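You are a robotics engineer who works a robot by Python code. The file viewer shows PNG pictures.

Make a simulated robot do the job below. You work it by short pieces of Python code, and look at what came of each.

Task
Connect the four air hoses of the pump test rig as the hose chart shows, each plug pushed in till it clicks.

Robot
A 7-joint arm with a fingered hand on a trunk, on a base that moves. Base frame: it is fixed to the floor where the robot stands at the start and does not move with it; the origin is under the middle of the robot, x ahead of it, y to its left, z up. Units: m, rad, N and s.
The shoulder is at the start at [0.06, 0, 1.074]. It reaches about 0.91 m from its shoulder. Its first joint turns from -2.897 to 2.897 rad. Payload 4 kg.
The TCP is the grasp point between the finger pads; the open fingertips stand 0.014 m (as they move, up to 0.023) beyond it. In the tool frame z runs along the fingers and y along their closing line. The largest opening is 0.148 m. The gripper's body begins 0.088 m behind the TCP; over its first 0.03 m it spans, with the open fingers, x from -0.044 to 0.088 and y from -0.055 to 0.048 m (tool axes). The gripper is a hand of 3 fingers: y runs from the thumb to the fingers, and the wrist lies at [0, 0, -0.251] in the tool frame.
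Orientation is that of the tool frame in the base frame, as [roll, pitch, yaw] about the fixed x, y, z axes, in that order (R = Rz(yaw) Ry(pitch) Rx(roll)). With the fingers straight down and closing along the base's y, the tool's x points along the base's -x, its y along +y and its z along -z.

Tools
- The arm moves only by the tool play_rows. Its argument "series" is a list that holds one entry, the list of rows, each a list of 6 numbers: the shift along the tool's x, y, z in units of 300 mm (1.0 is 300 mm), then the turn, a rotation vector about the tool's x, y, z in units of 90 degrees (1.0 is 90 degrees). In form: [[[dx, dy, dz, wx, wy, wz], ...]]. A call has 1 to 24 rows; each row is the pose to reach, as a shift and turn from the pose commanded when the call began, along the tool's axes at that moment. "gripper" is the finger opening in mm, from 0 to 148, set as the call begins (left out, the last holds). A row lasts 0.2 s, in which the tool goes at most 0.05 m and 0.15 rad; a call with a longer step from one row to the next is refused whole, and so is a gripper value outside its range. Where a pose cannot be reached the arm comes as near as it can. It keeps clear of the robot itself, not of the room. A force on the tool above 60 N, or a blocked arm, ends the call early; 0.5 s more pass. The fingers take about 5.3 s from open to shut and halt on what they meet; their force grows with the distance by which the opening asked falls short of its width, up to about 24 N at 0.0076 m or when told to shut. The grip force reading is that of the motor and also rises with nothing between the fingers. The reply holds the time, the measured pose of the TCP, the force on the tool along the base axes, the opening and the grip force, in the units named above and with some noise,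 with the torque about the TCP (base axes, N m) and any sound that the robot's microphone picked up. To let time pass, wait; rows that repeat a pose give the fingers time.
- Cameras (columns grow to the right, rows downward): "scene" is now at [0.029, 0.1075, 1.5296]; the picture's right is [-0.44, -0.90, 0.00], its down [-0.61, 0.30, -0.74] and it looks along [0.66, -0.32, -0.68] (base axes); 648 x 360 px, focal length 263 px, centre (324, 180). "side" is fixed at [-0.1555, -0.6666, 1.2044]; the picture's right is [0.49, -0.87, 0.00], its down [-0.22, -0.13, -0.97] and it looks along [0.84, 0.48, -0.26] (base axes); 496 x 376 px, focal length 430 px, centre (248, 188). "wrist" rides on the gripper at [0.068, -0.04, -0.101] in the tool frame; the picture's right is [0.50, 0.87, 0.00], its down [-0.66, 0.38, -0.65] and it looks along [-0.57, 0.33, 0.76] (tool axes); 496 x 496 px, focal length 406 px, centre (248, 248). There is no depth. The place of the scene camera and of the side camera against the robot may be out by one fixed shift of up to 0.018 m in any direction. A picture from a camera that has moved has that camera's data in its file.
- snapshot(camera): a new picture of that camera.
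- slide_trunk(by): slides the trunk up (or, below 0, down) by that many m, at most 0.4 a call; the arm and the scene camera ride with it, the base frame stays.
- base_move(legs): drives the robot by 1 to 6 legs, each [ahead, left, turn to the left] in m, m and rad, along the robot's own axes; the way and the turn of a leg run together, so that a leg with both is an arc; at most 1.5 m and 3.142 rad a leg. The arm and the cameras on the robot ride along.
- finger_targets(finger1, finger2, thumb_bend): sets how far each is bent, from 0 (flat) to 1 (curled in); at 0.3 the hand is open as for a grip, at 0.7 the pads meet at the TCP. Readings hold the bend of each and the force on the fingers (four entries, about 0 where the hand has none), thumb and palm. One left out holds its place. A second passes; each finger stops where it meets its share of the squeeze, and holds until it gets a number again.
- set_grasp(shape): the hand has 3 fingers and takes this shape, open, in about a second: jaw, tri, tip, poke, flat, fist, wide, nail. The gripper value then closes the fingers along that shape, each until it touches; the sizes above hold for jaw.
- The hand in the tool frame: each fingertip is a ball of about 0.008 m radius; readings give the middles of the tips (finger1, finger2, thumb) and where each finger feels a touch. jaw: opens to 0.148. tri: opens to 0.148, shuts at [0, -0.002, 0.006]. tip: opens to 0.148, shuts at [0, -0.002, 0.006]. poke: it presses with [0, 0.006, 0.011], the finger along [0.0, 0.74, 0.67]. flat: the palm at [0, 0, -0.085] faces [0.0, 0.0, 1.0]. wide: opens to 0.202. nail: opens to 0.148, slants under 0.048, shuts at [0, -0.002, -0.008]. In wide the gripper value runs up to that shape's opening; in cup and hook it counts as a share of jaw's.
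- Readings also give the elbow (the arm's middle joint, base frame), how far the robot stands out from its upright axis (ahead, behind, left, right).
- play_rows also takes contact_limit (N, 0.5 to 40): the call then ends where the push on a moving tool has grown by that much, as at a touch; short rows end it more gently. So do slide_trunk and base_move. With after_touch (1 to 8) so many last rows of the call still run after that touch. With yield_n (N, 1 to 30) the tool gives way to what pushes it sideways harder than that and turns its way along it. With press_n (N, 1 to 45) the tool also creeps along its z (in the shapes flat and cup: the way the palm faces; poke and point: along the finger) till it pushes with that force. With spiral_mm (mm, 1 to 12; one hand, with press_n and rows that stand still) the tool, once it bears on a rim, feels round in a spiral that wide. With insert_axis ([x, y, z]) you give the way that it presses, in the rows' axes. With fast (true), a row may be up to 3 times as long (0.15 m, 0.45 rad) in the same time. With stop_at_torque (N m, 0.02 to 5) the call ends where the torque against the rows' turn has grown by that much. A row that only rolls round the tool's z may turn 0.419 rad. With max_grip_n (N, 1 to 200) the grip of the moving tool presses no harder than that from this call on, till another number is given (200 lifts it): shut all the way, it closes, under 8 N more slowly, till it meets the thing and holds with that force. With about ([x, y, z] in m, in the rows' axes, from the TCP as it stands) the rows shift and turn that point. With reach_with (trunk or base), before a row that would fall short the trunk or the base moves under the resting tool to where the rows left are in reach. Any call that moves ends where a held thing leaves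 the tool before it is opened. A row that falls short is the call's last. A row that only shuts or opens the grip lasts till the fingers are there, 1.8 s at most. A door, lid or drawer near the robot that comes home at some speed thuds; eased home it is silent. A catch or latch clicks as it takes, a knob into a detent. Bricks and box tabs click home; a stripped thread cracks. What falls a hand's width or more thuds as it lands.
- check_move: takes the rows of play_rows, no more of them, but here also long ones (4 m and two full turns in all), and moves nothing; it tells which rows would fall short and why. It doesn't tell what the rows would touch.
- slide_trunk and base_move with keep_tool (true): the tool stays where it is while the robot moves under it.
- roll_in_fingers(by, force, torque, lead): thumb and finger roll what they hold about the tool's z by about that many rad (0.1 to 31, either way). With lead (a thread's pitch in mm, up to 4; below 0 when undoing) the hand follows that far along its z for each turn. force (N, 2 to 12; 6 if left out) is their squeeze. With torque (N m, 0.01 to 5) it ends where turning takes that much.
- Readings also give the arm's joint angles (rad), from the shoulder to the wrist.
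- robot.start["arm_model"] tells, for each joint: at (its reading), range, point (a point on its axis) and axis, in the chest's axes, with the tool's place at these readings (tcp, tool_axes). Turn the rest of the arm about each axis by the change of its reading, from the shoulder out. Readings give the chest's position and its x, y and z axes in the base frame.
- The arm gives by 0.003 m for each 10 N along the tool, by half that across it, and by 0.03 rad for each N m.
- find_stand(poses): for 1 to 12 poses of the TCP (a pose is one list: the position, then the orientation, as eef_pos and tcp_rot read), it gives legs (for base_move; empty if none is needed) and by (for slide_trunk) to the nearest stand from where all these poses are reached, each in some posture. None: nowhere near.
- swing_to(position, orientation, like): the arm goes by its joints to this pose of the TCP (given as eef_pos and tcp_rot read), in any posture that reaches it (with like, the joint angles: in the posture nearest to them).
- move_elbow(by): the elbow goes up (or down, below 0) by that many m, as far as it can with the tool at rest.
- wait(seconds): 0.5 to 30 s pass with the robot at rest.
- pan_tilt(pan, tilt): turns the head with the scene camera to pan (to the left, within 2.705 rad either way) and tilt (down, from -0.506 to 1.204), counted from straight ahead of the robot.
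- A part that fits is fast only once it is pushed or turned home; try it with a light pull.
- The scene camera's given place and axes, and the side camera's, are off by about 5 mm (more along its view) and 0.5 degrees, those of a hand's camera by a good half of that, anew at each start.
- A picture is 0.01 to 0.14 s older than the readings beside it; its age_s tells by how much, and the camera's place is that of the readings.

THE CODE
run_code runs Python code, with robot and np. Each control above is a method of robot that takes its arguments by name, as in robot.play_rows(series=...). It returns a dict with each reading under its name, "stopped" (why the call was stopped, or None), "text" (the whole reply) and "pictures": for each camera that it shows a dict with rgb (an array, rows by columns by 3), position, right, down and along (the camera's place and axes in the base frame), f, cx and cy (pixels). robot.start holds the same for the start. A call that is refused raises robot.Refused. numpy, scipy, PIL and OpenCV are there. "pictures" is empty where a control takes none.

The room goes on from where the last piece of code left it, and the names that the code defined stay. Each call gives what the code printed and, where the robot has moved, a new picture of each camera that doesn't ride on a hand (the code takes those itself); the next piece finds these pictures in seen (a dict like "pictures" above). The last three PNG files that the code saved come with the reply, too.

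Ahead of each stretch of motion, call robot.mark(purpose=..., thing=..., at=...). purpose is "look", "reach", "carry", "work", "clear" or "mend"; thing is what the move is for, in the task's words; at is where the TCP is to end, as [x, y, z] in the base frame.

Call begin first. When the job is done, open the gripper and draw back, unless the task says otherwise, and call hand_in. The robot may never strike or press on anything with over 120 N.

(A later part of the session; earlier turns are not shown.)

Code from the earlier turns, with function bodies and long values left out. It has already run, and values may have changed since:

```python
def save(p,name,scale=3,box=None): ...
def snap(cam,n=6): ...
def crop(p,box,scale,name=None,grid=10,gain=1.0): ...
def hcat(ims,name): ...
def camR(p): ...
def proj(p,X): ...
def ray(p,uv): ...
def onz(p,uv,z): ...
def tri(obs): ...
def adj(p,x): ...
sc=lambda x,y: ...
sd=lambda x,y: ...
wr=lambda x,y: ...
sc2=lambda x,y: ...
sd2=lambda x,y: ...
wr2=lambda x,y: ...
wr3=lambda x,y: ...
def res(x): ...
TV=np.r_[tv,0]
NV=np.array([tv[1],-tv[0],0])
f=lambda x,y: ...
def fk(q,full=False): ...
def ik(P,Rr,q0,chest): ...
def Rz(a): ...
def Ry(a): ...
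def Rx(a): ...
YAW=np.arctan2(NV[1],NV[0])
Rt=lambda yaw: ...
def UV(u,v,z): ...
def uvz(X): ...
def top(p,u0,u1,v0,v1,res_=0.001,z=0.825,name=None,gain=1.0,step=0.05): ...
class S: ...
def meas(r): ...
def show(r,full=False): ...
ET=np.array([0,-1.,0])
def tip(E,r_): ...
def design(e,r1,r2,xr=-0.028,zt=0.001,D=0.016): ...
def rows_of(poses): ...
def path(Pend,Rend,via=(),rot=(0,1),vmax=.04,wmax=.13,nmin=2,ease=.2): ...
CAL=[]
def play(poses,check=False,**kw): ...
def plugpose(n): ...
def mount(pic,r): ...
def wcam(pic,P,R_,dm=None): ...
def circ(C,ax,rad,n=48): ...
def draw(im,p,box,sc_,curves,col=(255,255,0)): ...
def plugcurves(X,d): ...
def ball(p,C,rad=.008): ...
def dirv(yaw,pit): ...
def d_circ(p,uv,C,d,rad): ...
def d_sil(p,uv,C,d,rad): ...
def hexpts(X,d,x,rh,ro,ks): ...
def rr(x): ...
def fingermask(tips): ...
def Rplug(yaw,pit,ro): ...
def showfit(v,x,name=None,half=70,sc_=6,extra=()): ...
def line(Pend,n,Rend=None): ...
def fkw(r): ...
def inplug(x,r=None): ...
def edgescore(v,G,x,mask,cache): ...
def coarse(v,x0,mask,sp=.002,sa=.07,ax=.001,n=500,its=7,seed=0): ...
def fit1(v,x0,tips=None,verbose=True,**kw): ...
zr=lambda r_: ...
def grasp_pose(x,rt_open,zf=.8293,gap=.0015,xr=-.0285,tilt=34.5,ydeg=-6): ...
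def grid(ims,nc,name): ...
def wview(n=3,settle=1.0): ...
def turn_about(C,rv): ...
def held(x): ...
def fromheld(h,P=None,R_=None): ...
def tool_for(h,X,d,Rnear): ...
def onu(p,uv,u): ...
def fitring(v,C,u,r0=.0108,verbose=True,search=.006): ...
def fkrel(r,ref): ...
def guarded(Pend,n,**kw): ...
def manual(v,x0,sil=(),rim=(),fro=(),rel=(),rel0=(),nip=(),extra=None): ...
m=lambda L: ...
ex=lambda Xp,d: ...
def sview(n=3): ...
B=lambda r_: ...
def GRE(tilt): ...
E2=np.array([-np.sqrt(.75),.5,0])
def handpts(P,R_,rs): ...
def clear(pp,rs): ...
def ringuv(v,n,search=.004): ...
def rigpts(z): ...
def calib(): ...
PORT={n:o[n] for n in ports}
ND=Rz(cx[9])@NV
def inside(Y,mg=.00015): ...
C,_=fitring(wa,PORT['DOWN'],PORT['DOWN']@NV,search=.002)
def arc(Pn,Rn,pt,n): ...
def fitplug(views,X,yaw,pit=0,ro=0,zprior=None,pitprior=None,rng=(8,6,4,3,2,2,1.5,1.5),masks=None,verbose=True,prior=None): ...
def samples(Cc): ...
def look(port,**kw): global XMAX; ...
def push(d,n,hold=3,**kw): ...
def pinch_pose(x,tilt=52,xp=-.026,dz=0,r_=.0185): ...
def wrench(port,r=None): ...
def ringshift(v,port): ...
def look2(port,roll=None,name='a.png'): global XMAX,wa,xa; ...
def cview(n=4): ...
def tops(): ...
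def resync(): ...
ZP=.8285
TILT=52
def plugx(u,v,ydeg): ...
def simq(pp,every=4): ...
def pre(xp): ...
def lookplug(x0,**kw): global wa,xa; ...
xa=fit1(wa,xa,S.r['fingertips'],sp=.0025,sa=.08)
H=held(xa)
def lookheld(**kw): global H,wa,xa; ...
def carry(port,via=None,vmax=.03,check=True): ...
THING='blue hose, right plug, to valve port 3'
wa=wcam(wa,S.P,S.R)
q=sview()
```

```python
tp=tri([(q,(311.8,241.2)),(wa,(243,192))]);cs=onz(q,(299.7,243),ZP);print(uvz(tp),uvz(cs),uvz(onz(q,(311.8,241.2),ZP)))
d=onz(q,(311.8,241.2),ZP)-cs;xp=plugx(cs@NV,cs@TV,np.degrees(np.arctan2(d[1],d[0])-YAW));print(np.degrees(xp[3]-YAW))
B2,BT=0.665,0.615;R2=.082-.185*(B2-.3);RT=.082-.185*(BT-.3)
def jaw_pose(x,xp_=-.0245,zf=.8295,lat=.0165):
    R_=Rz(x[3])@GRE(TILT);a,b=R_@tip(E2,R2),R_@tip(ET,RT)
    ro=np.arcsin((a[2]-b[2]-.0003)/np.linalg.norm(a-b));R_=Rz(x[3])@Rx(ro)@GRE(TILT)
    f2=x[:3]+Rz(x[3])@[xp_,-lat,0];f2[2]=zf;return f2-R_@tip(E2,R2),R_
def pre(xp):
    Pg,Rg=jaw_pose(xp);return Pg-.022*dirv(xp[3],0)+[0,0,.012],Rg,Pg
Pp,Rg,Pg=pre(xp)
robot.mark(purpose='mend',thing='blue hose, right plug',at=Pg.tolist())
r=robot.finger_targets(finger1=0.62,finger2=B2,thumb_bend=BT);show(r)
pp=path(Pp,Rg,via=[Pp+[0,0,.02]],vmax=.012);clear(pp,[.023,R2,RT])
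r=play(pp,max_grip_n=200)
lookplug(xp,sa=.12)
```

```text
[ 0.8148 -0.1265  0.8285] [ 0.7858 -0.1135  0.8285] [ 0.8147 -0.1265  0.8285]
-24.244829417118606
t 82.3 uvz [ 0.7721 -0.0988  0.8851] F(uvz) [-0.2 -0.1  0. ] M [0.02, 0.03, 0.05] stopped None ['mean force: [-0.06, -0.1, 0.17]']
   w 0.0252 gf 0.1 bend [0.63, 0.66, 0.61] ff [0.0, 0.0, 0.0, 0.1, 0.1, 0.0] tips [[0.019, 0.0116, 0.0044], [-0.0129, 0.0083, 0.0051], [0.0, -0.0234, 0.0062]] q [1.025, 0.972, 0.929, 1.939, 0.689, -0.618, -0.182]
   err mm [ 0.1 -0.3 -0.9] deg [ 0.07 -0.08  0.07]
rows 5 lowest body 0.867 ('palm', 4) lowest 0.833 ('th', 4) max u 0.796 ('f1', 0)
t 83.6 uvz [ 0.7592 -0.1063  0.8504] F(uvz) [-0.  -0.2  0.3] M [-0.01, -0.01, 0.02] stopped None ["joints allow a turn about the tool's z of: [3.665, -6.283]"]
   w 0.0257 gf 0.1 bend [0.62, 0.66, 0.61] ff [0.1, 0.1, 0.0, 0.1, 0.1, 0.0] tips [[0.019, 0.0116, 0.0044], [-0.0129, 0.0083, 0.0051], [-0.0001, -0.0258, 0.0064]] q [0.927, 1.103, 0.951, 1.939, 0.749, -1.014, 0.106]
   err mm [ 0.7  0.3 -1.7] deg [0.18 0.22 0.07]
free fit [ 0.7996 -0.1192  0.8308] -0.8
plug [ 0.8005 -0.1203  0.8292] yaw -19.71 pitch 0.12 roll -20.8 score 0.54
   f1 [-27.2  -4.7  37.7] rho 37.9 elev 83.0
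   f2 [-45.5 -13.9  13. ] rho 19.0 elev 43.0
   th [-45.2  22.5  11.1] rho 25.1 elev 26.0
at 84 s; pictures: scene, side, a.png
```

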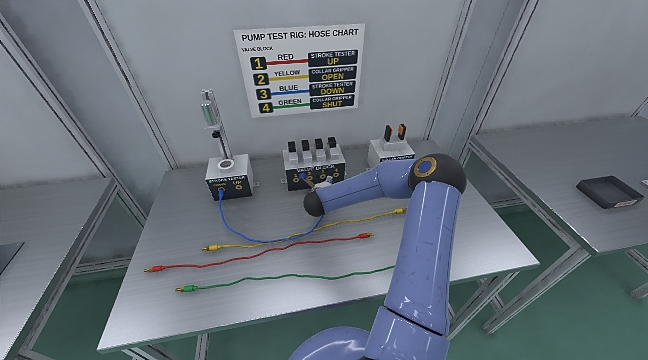

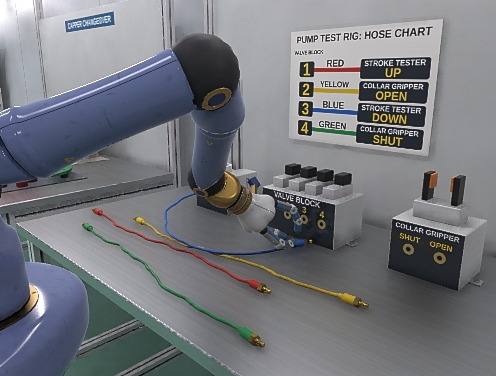

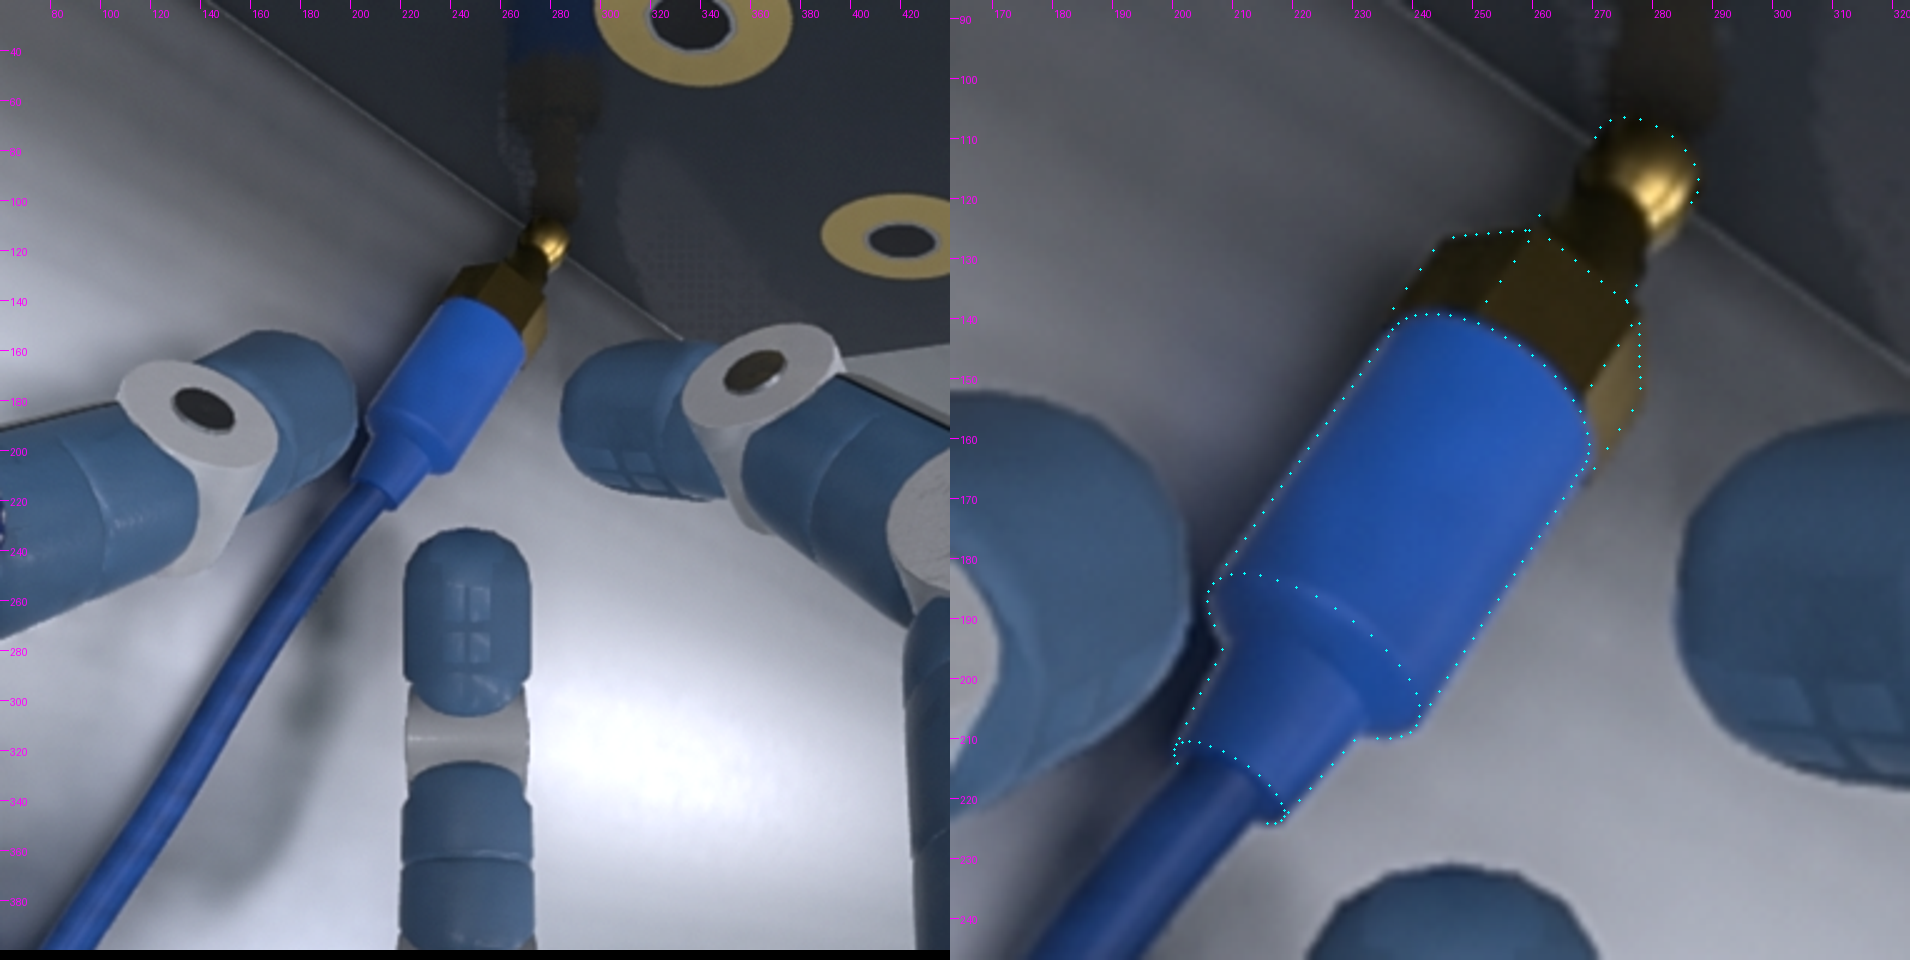

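```python
R2,RT=.015,.0248
def descend(xp):
    Pg,Rg=jaw_pose(xp,zf=ZP)
    ref=(S.P.copy(),S.R.copy(),S.r)
    pp=path(Pg+[0,0,.004],Rg,via=[Pg+[0,0,.008]-.004*dirv(xp[3],0)],vmax=.0065,rot=(0,.7))+[(Pg+[0,0,z],Rg) for z in(.003,.002,.001,0,-.001,-.002)]
    r=play(pp,contact_limit=2.5)
    Pm=fkrel(r,ref);print('fk',uvz(Pm),'Pg',uvz(Pg))
    if r['stopped']: S.P=Pg.copy();S.P[2]=Pm[2]
    return r
xp=xa.copy();r=descend(xp);H=held(xp);lookheld(sp=.0015,sa=.03)
```

```text
t 86.3 uvz [ 0.776  -0.1154  0.84  ] F(uvz) [ 0.6 -0.7  1.7] M [-0.02, 0.0, -0.03] stopped stopped in row 10: the force on the tool changed by as much as was asked; the commanded pose now lies on the row's line, as far along as the tool got ['touch: [-, -, [-0.0047, -0.0263, 0.0149]]', "joints allow a turn about the tool's z of: [3.84, -6.283]", "stopped in row 10: the force on the tool changed by as much as was asked; the commanded pose now lies on the row's line, as far along as the tool got"]
   w 0.0254 gf 0.9 bend [0.62, 0.66, 0.61] ff [0.1, 0.0, 0.0, 0.0, 2.0, 0.1] tips [[0.019, 0.0116, 0.0044], [-0.0129, 0.0083, 0.0051], [-0.0003, -0.0243, 0.0059]] q [0.948, 1.133, 0.92, 1.89, 0.668, -0.911, 0.072]
   err mm [0.2 0.9 2.6] deg [ 0.01 -0.22 -0.15]
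fk [ 0.7751 -0.1145  0.8405] Pg [ 0.7758 -0.1163  0.8394]
plug [ 0.7999 -0.1198  0.8296] yaw -20.29 pitch -1.8 roll -21.8 score 0.58
   f1 [-7.5 -7.  25.4] rho 26.3 elev 75.0
   f2 [-24.  -17.7   0.1] rho 17.7 elev 0.0
   th [-27.   17.1  -1.1] rho 17.1 elev -4.0
at 86 s; pictures: scene, side, a.png
```

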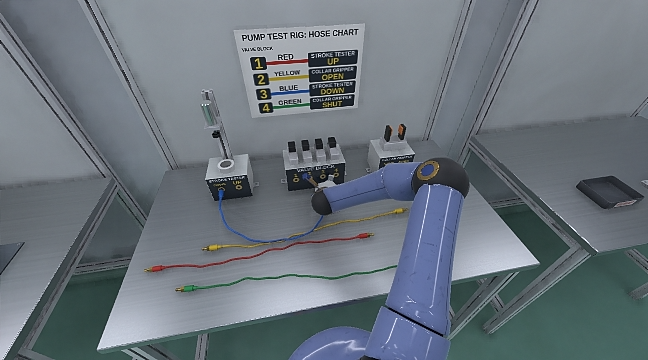

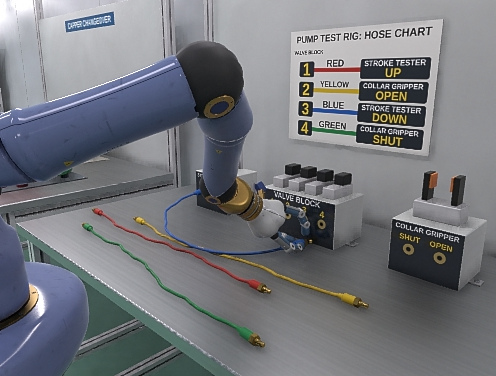

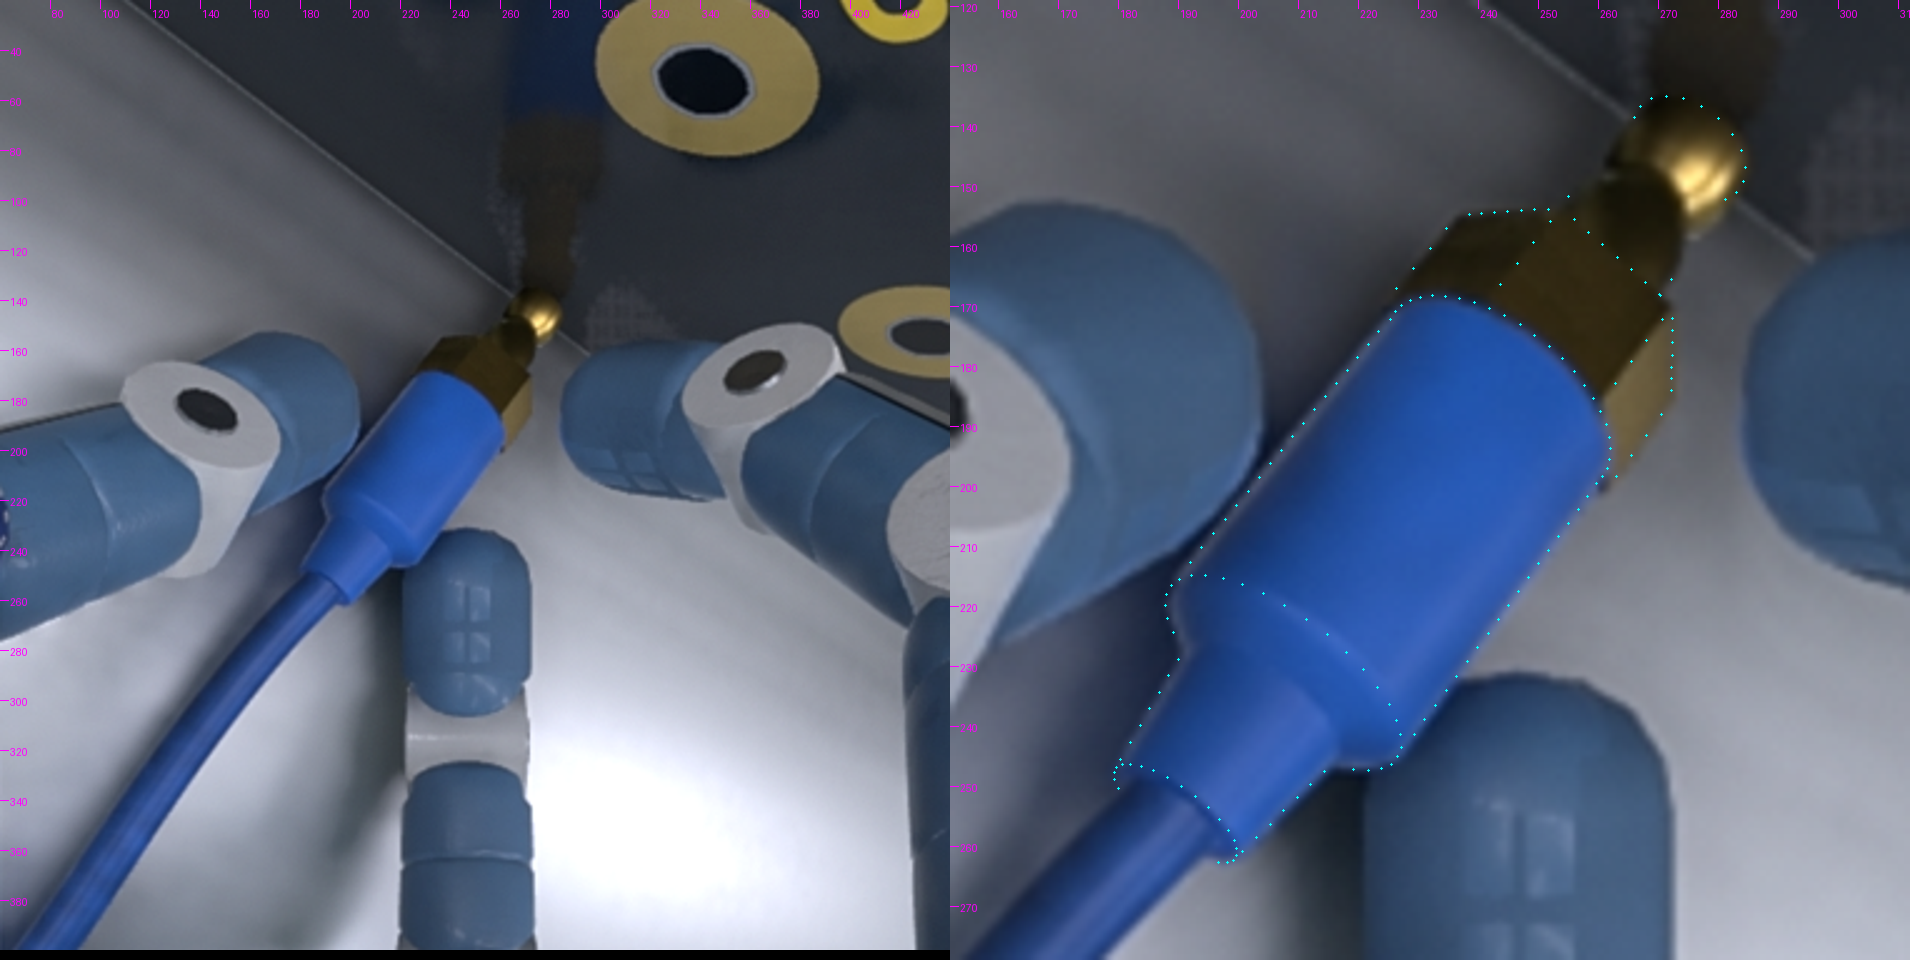

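```python
r=play(line(S.P-[0,0,.0015],1))
r=robot.finger_targets(thumb_bend=0.70);show(r)
H=held(xa);lookheld(sp=.0025,sa=.1)
```

```text
t 87.0 uvz [ 0.7763 -0.1156  0.8396] F(uvz) [ 0.3 -0.6  2.3] M [0.03, 0.0, -0.02] stopped None ['touch: [-, -, [-0.0046, -0.0263, 0.0142]]', "joints allow a turn about the tool's z of: [3.84, -6.283]"]
   w 0.0254 gf 1.2 bend [0.62, 0.66, 0.6] ff [0.2, 0.0, 0.0, 0.0, 2.8, 0.1] tips [[0.019, 0.0116, 0.0044], [-0.0129, 0.0083, 0.0051], [0.0004, -0.0244, 0.0046]] q [0.948, 1.133, 0.918, 1.888, 0.665, -0.911, 0.073]
   err mm [0.5 0.7 0.6] deg [ 0.04 -0.33 -0.15]
t 88.3 uvz [ 0.7759 -0.1154  0.8398] F(uvz) [-0.  -0.2  3.1] M [0.05, -0.02, -0.01] stopped None ['mean force: [0.26, 0.82, 2.89]', 'touch: [-, [-0.0142, 0.0047, 0.0075], [-0.0042, -0.0127, 0.0133]]']
   w 0.0175 gf 4.4 bend [0.62, 0.66, 0.7] ff [0.0, 4.1, 0.0, 0.1, 4.9, 0.1] tips [[0.019, 0.0116, 0.0044], [-0.0137, 0.0082, 0.0056], [-0.0004, -0.0154, 0.0099]] q [0.948, 1.133, 0.918, 1.89, 0.667, -0.911, 0.073]
   err mm [0.1 1.  0.8] deg [-0.09 -0.19 -0.12]
plug [ 0.7986 -0.1298  0.8276] yaw -34.79 pitch -1.12 roll -21.0 score 0.61
   f1 [-9.8  0.6 25.9] rho 25.9 elev 89.0
   f2 [-23.4 -14.5  -0. ] rho 14.5 elev -0.0
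   th [-27.4  12.7  -0.2] rho 12.7 elev -1.0
at 89 s; pictures: scene, side, a.png
```

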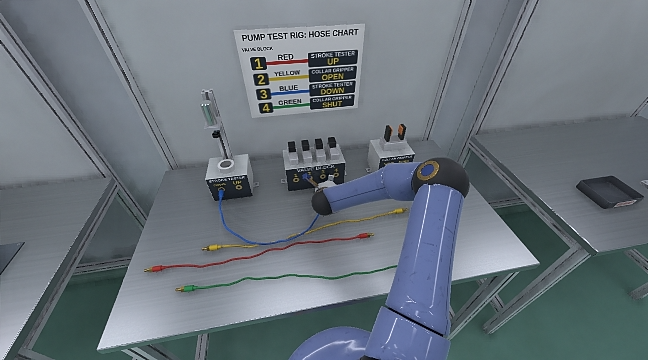

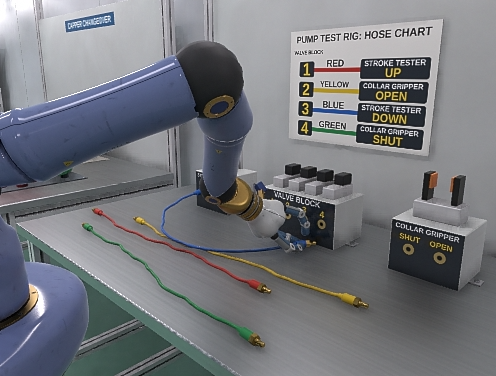

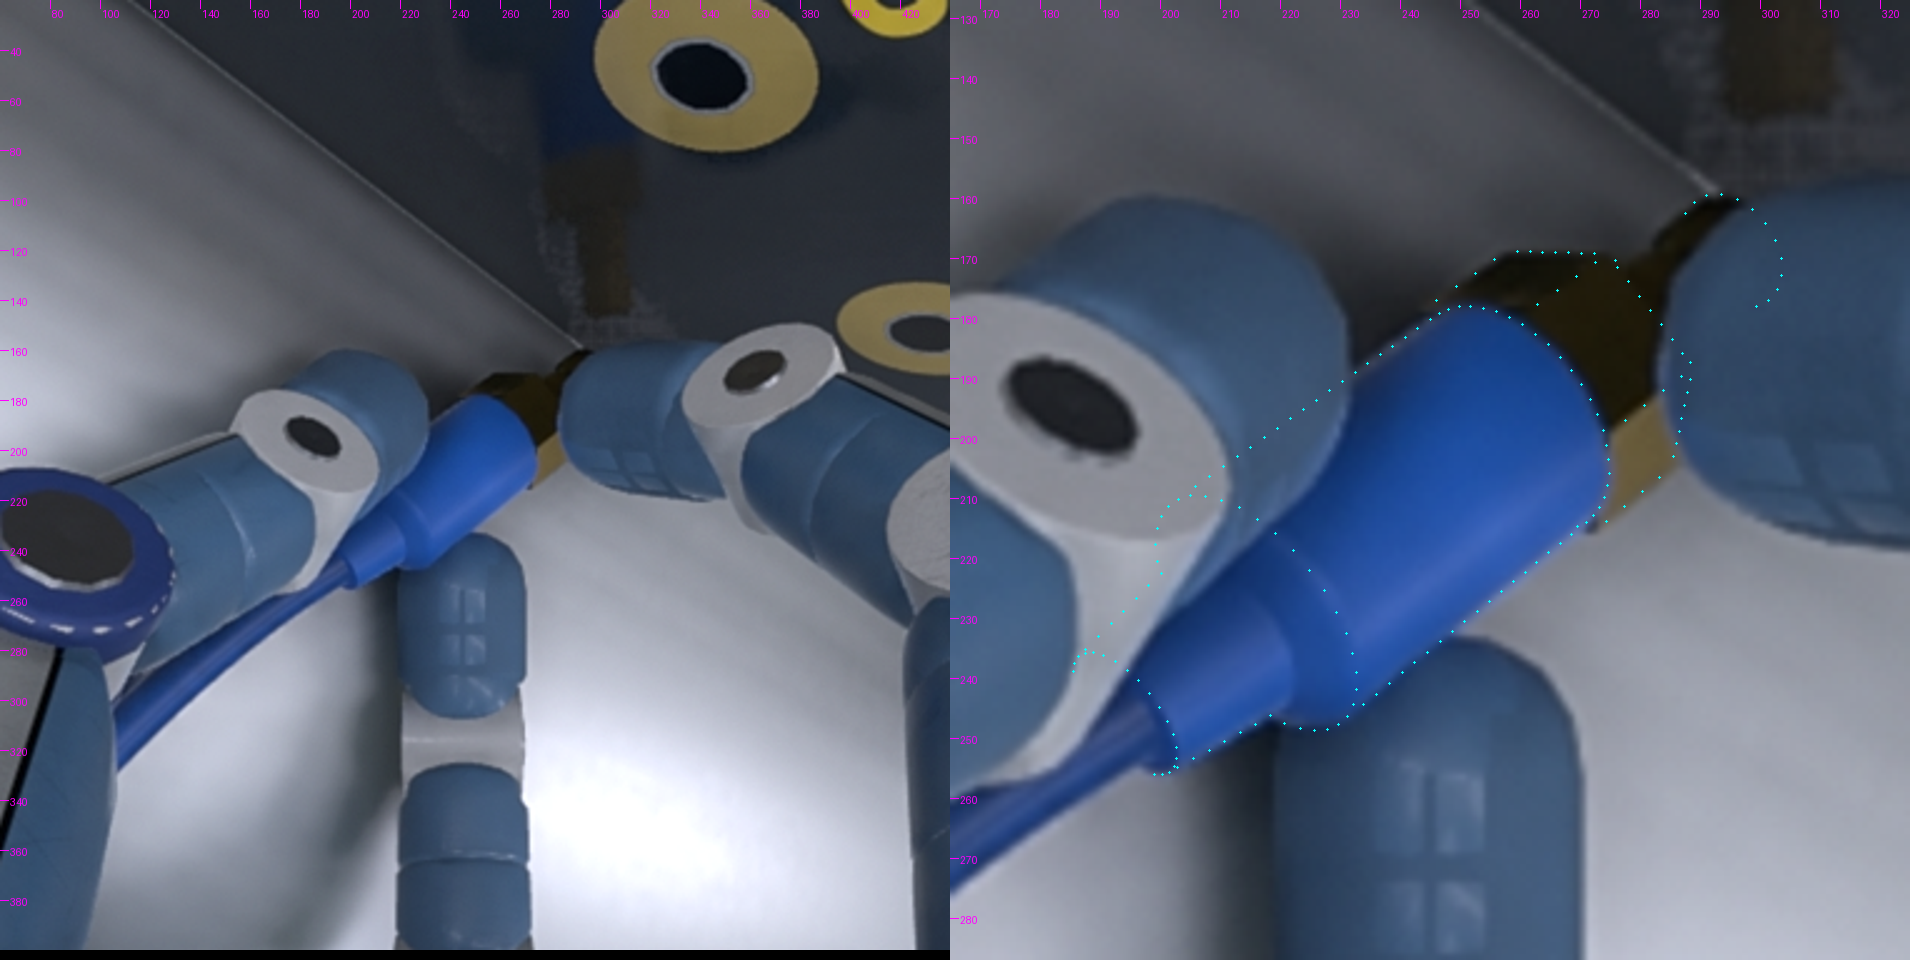

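```python
import inspect, time
print(S.P, uvz(S.P)); print(S.R); print(H); print(xa)
print(S.r['text'])
```

```text
[ 0.7178 -0.3166  0.839 ] [ 0.7758 -0.1163  0.839 ]
[[ 0.682  -0.2648  0.6818]
 [ 0.0447 -0.9154 -0.4002]
 [ 0.73    0.3034 -0.6124]]
(array([0.0034, 0.0091, 0.0271]), array([[ 0.3892,  0.25  ,  0.8865],
       [ 0.5258, -0.8505,  0.009 ],
       [ 0.7563,  0.4627, -0.4625]]))
[ 0.7362 -0.3356  0.8276 -0.8737 -0.0195 -0.3671]
time: 88.3
eef_pos: [0.7181, -0.3157, 0.8398]
tcp_rot: [2.678, -0.821, 0.066]
force: [-0.1, -0.2, 3.1]
mean force: [0.26, 0.82, 2.89]
moment: [0.05, -0.02, -0.01]
grip_width: 0.0175
grip_force: 4.4
shape: fingers
bend: [0.62, 0.66, 0.7]
finger forces: [0.0, 4.1, 0.0, 0.1, 4.9, 0.1]
fingertips: [[0.019, 0.0116, 0.0044], [-0.0137, 0.0082, 0.0056], [-0.0004, -0.0154, 0.0099]]
touch: [-, [-0.0142, 0.0047, 0.0075], [-0.0042, -0.0127, 0.0133]]
joint angles: [0.948, 1.133, 0.918, 1.89, 0.667, -0.911, 0.073]
elbow: [0.3266, -0.3461, 1.1962]
trunk travel left (down, up): [-0.509, 0.081]
robot x, y, heading: [0.061, -0.1029, 0.0]
stands out: [0.683, 0.342, 0.315, 0.32]
chest position: [0.061, -0.1066, 1.0738]
chest axes: [[1.0, -0.0001, 0.0001], [0.0001, 1.0, -0.0001], [-0.0001, 0.0001, 1.0]]
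head pan, tilt: [-0.454, 0.744]
at 89 s; pictures: none, as the robot has not moved
```

```python
THING='blue hose plug for port 3'
Pn=S.P+[0,0,.02]-.010*NV
robot.mark(purpose='carry',thing=THING,at=Pn.tolist())
r=play(path(Pn,S.R,via=[S.P+[0,0,.009]-.001*NV],vmax=.008))
lookheld()
print(uvz(xa[:3]),np.degrees(xa[3]-YAW),np.degrees(xa[4]))
```

```text
t 90.1 uvz [ 0.7646 -0.1155  0.8584] F(uvz) [-0.6  0.2 -0.1] M [0.0, -0.02, -0.01] stopped None ['touch: [-, [-0.0084, 0.0043, 0.0067], [-0.002, -0.0102, 0.0091]]', "joints allow a turn about the tool's z of: [3.84, -6.283]"]
   w 0.0185 gf 4.5 bend [0.62, 0.67, 0.7] ff [0.0, 4.0, 0.0, 0.0, 4.1, 0.1] tips [[0.019, 0.0116, 0.0044], [-0.01, 0.0088, 0.0056], [-0.0001, -0.0149, 0.0109]] q [0.972, 1.075, 0.937, 1.943, 0.7, -0.911, 0.077]
   err mm [-1.2  0.8 -0.6] deg [-0.05 -0.18 -0.13]
plug [ 0.793  -0.1267  0.8502] yaw -23.38 pitch 3.88 roll -32.7 score 0.64
   f1 [-10.2  -2.2  24.2] rho 24.3 elev 85.0
   f2 [-26.4 -13.    2.5] rho 13.2 elev 11.0
   th [-26.2  13.   -0.7] rho 13.1 elev -3.0
[ 0.793  -0.1267  0.8502] -23.377871407410456 3.8758605298219884
at 90 s; pictures: scene, side, a.png
```

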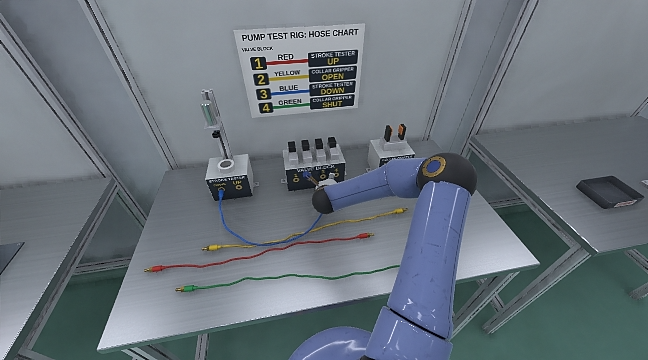

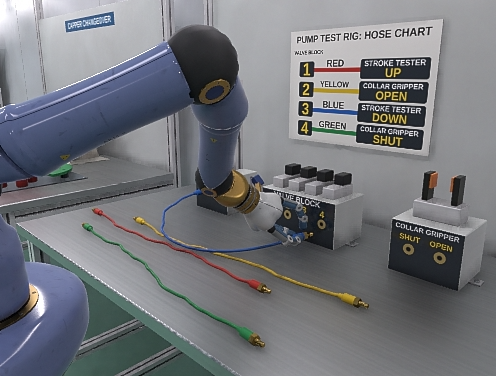

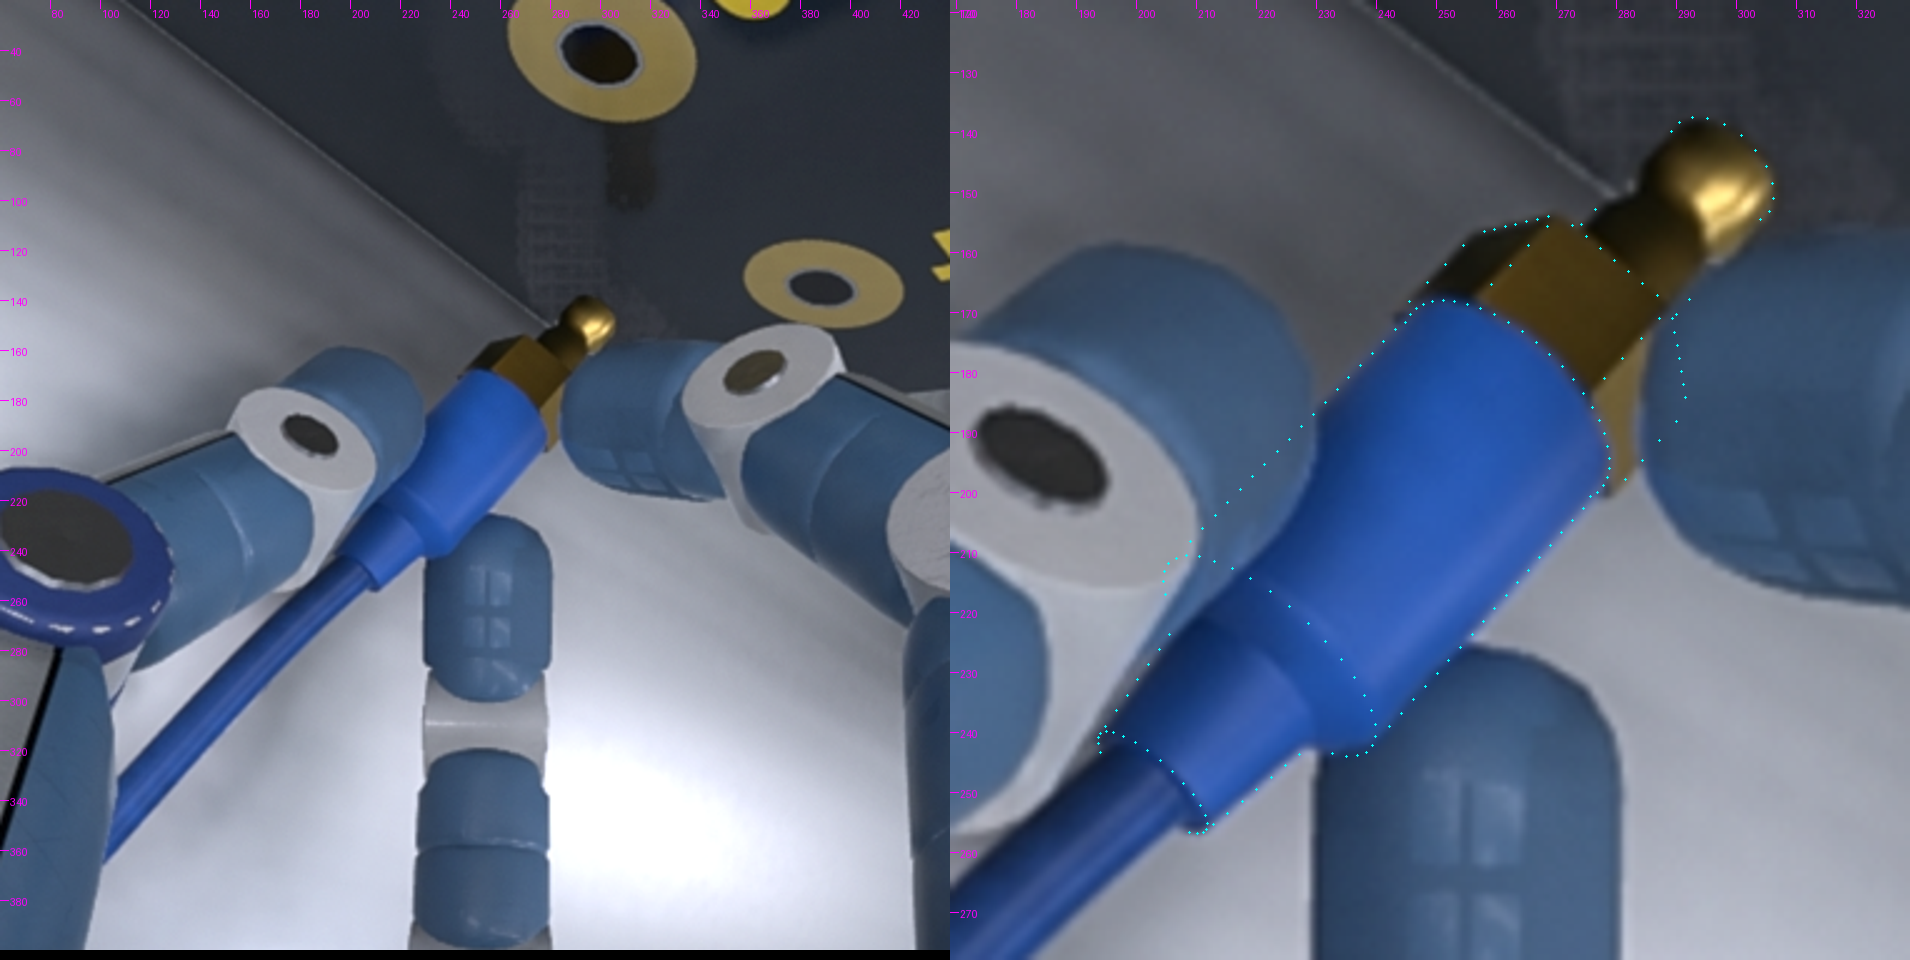

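```python
r=carry('3',via=lambda Pn:[(S.P+Pn)/2-.005*NV+[0,0,.004]],vmax=.015)
look('3')
```

```text
rows 5 lowest body 0.878 ('palm', 0) lowest 0.844 ('f2', 0) max u 0.786 ('f1D', 4)
every row is in reach
t 91.8 uvz [ 0.7644 -0.1007  0.8867] F(uvz) [-0.5  0.9  0.1] M [0.02, 0.0, -0.03] stopped None ['touch: [-, [-0.0079, 0.0019, 0.0077], [-0.0025, -0.0106, 0.0088]]', "joints allow a turn about the tool's z of: [4.363, -6.283]"]
   w 0.0194 gf 4.6 bend [0.62, 0.67, 0.7] ff [0.0, 4.6, 0.1, 0.1, 4.7, 0.0] tips [[0.019, 0.0116, 0.0044], [-0.0112, 0.0071, 0.0061], [-0.0001, -0.0177, 0.0113]] q [1.096, 0.942, 0.916, 1.92, 0.703, -0.375, -0.209]
   err mm [-1.   0.3  0.2] deg [-0.09 -0.21  0.13]
plug [ 0.793 -0.1    0.876] yaw -3.61 pitch 1.63 roll -32.1 score 0.56
   f1 [-8.5 -2.5 24.2] rho 24.3 elev 84.0
   f2 [-25.7 -13.4   1.3] rho 13.5 elev 6.0
   th [-27.1  14.1  -1.3] rho 14.2 elev -5.0
ring [ 0.8168 -0.1005  0.8763] r 0.0111 n 60 mad 0.048
   tip-port mm [-7.9 -1.4  0.8] ring-port [-0.  -0.9  0.5]
at 92 s; pictures: scene, side, a.png, b.png
```

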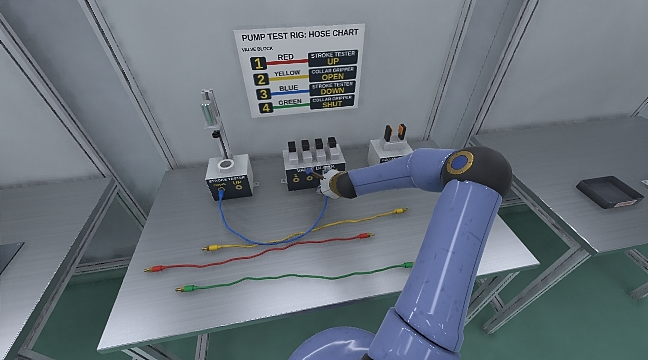

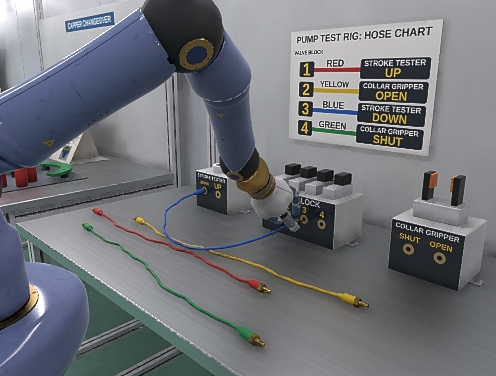

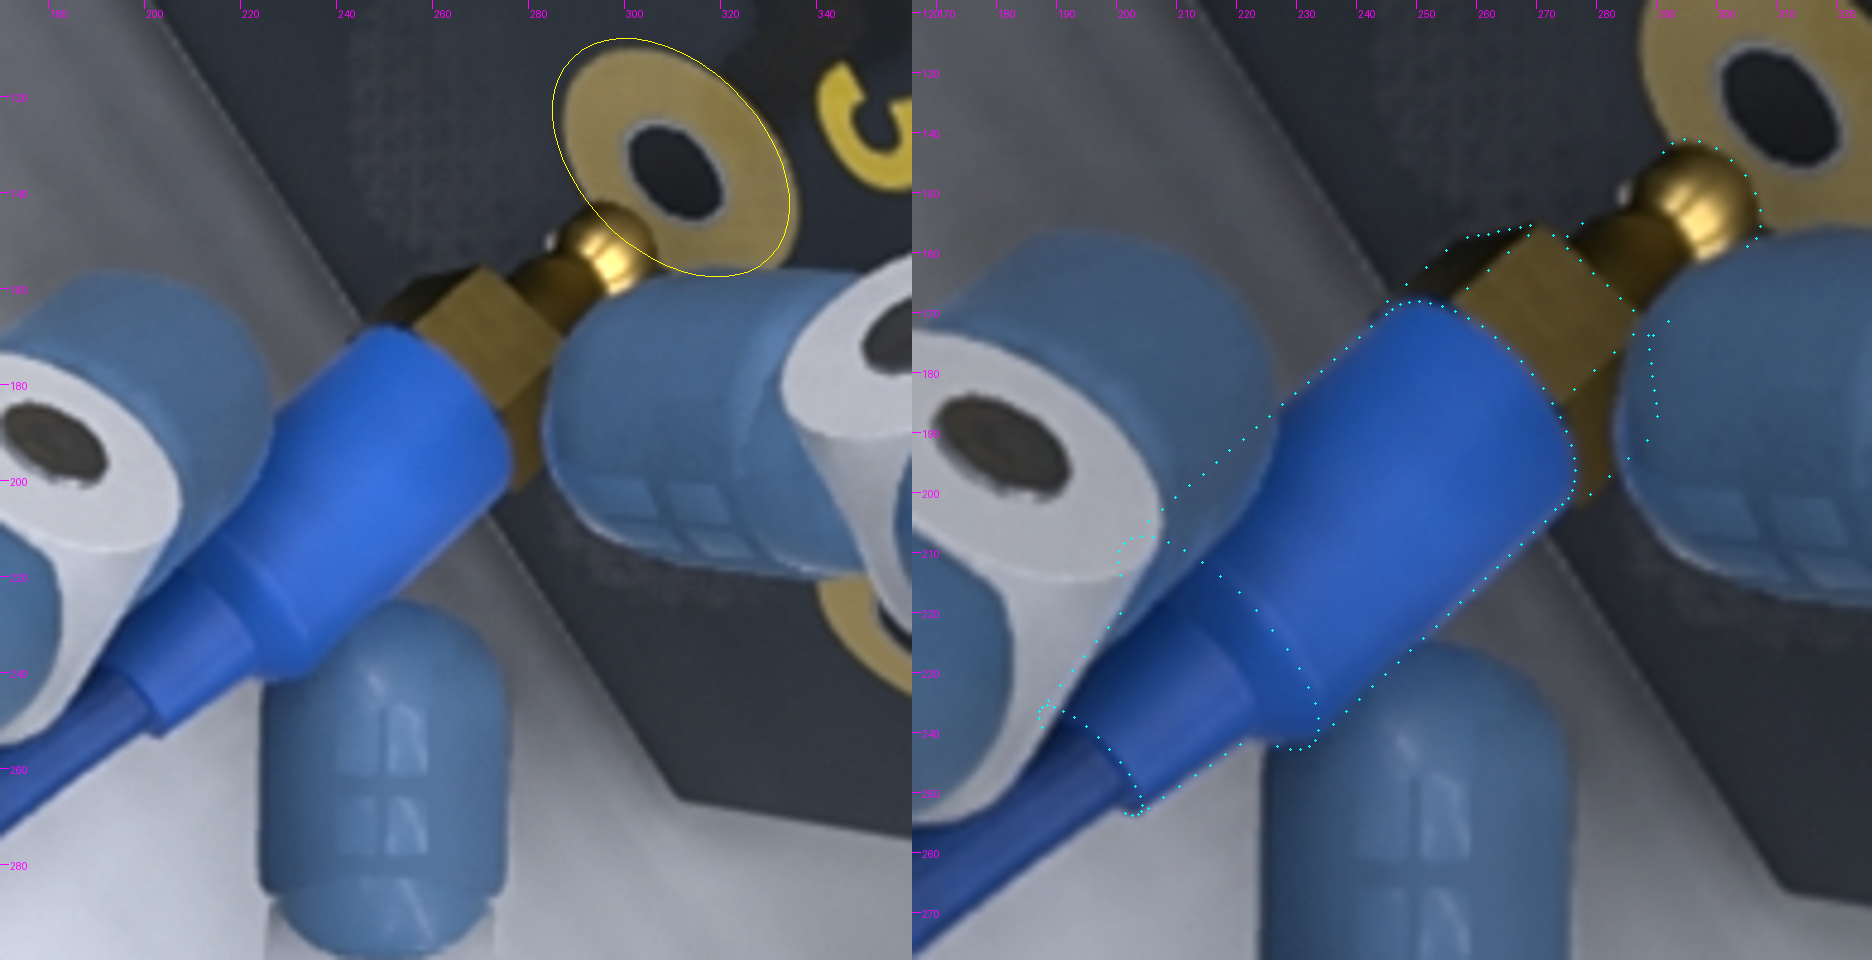

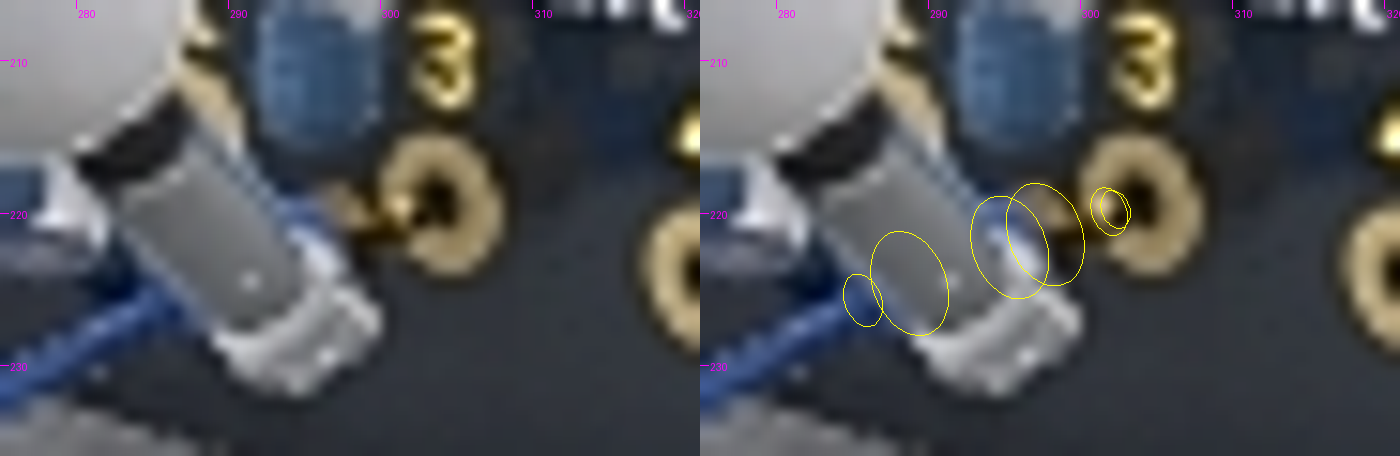

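```python
def feed(port,depth=.0065,lim=3.0):
    global H
    H=held(xa);Pn,Rn=tool_for(H,C-.0178*ND,ND,S.R)
    n=int(np.ceil((depth+.0018)/.0012));pp=arc(Pn,Rn,H[0],3)+[(Pn+ND*(depth+.0018)*(i+1)/n,Rn) for i in range(n)]
    robot.mark(purpose='work',thing=THING,at=pp[-1][0].tolist())
    ref=(S.P.copy(),S.R.copy(),S.r)
    r=play(pp+[pp[-1]]*2,contact_limit=lim)
    Pm=fkrel(r,ref);print('   fk-cmd mm',(uvz(Pm-S.P)*1000).round(1))
    if r['stopped']: S.P=S.P+ND*((Pm-S.P)@ND)
    wrench(port);return r
r=feed('3');g=look2('3');inplug(xa)
```

```text
t 94.6 uvz [ 0.7786 -0.1021  0.8879] F(uvz) [-0.4  0.5  0. ] M [0.02, -0.02, 0.07] stopped stopped in row 12: the force on the tool changed by as much as was asked; the commanded pose now lies on the row's line, as far along as the tool got ['mean force: [-3.6, 0.94, -0.5]', 'touch: [-, [-0.0086, 0.0004, 0.008], [-0.0026, -0.012, 0.0102]]', "joints allow a turn about the tool's z of: [4.538, -6.283]", "stopped in row 12: the force on the tool changed by as much as was asked; the commanded pose now lies on the row's line, as far along as the tool got"]
   w 0.0198 gf 4.7 bend [0.62, 0.67, 0.7] ff [0.0, 4.6, 0.0, 0.0, 4.9, 0.0] tips [[0.019, 0.0116, 0.0044], [-0.0111, 0.0062, 0.0056], [-0.0001, -0.0177, 0.0113]] q [1.025, 0.902, 0.81, 1.829, 0.782, -0.209, -0.274]
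   err mm [-1.6  1.3  0.4] deg [ 0.19 -0.07  0.05]
   fk-cmd mm [-1.   1.3  0.3]
   F [-3.7 -0.  -0.5] M at mouth [ 0.026 -0.078  0.062]
   gap mm 11.1 yaw -1.3 pitch 0.7 score 0.51
   f1 [-7.5 -4.3 25. ] rho 25.3 elev 80.0
   f2 [-25.4 -14.9   2.5] rho 15.1 elev 9.0
   th [-26.8  11.8  -0.3] rho 11.9 elev -1.0
at 95 s; pictures: scene, side, a.png
```

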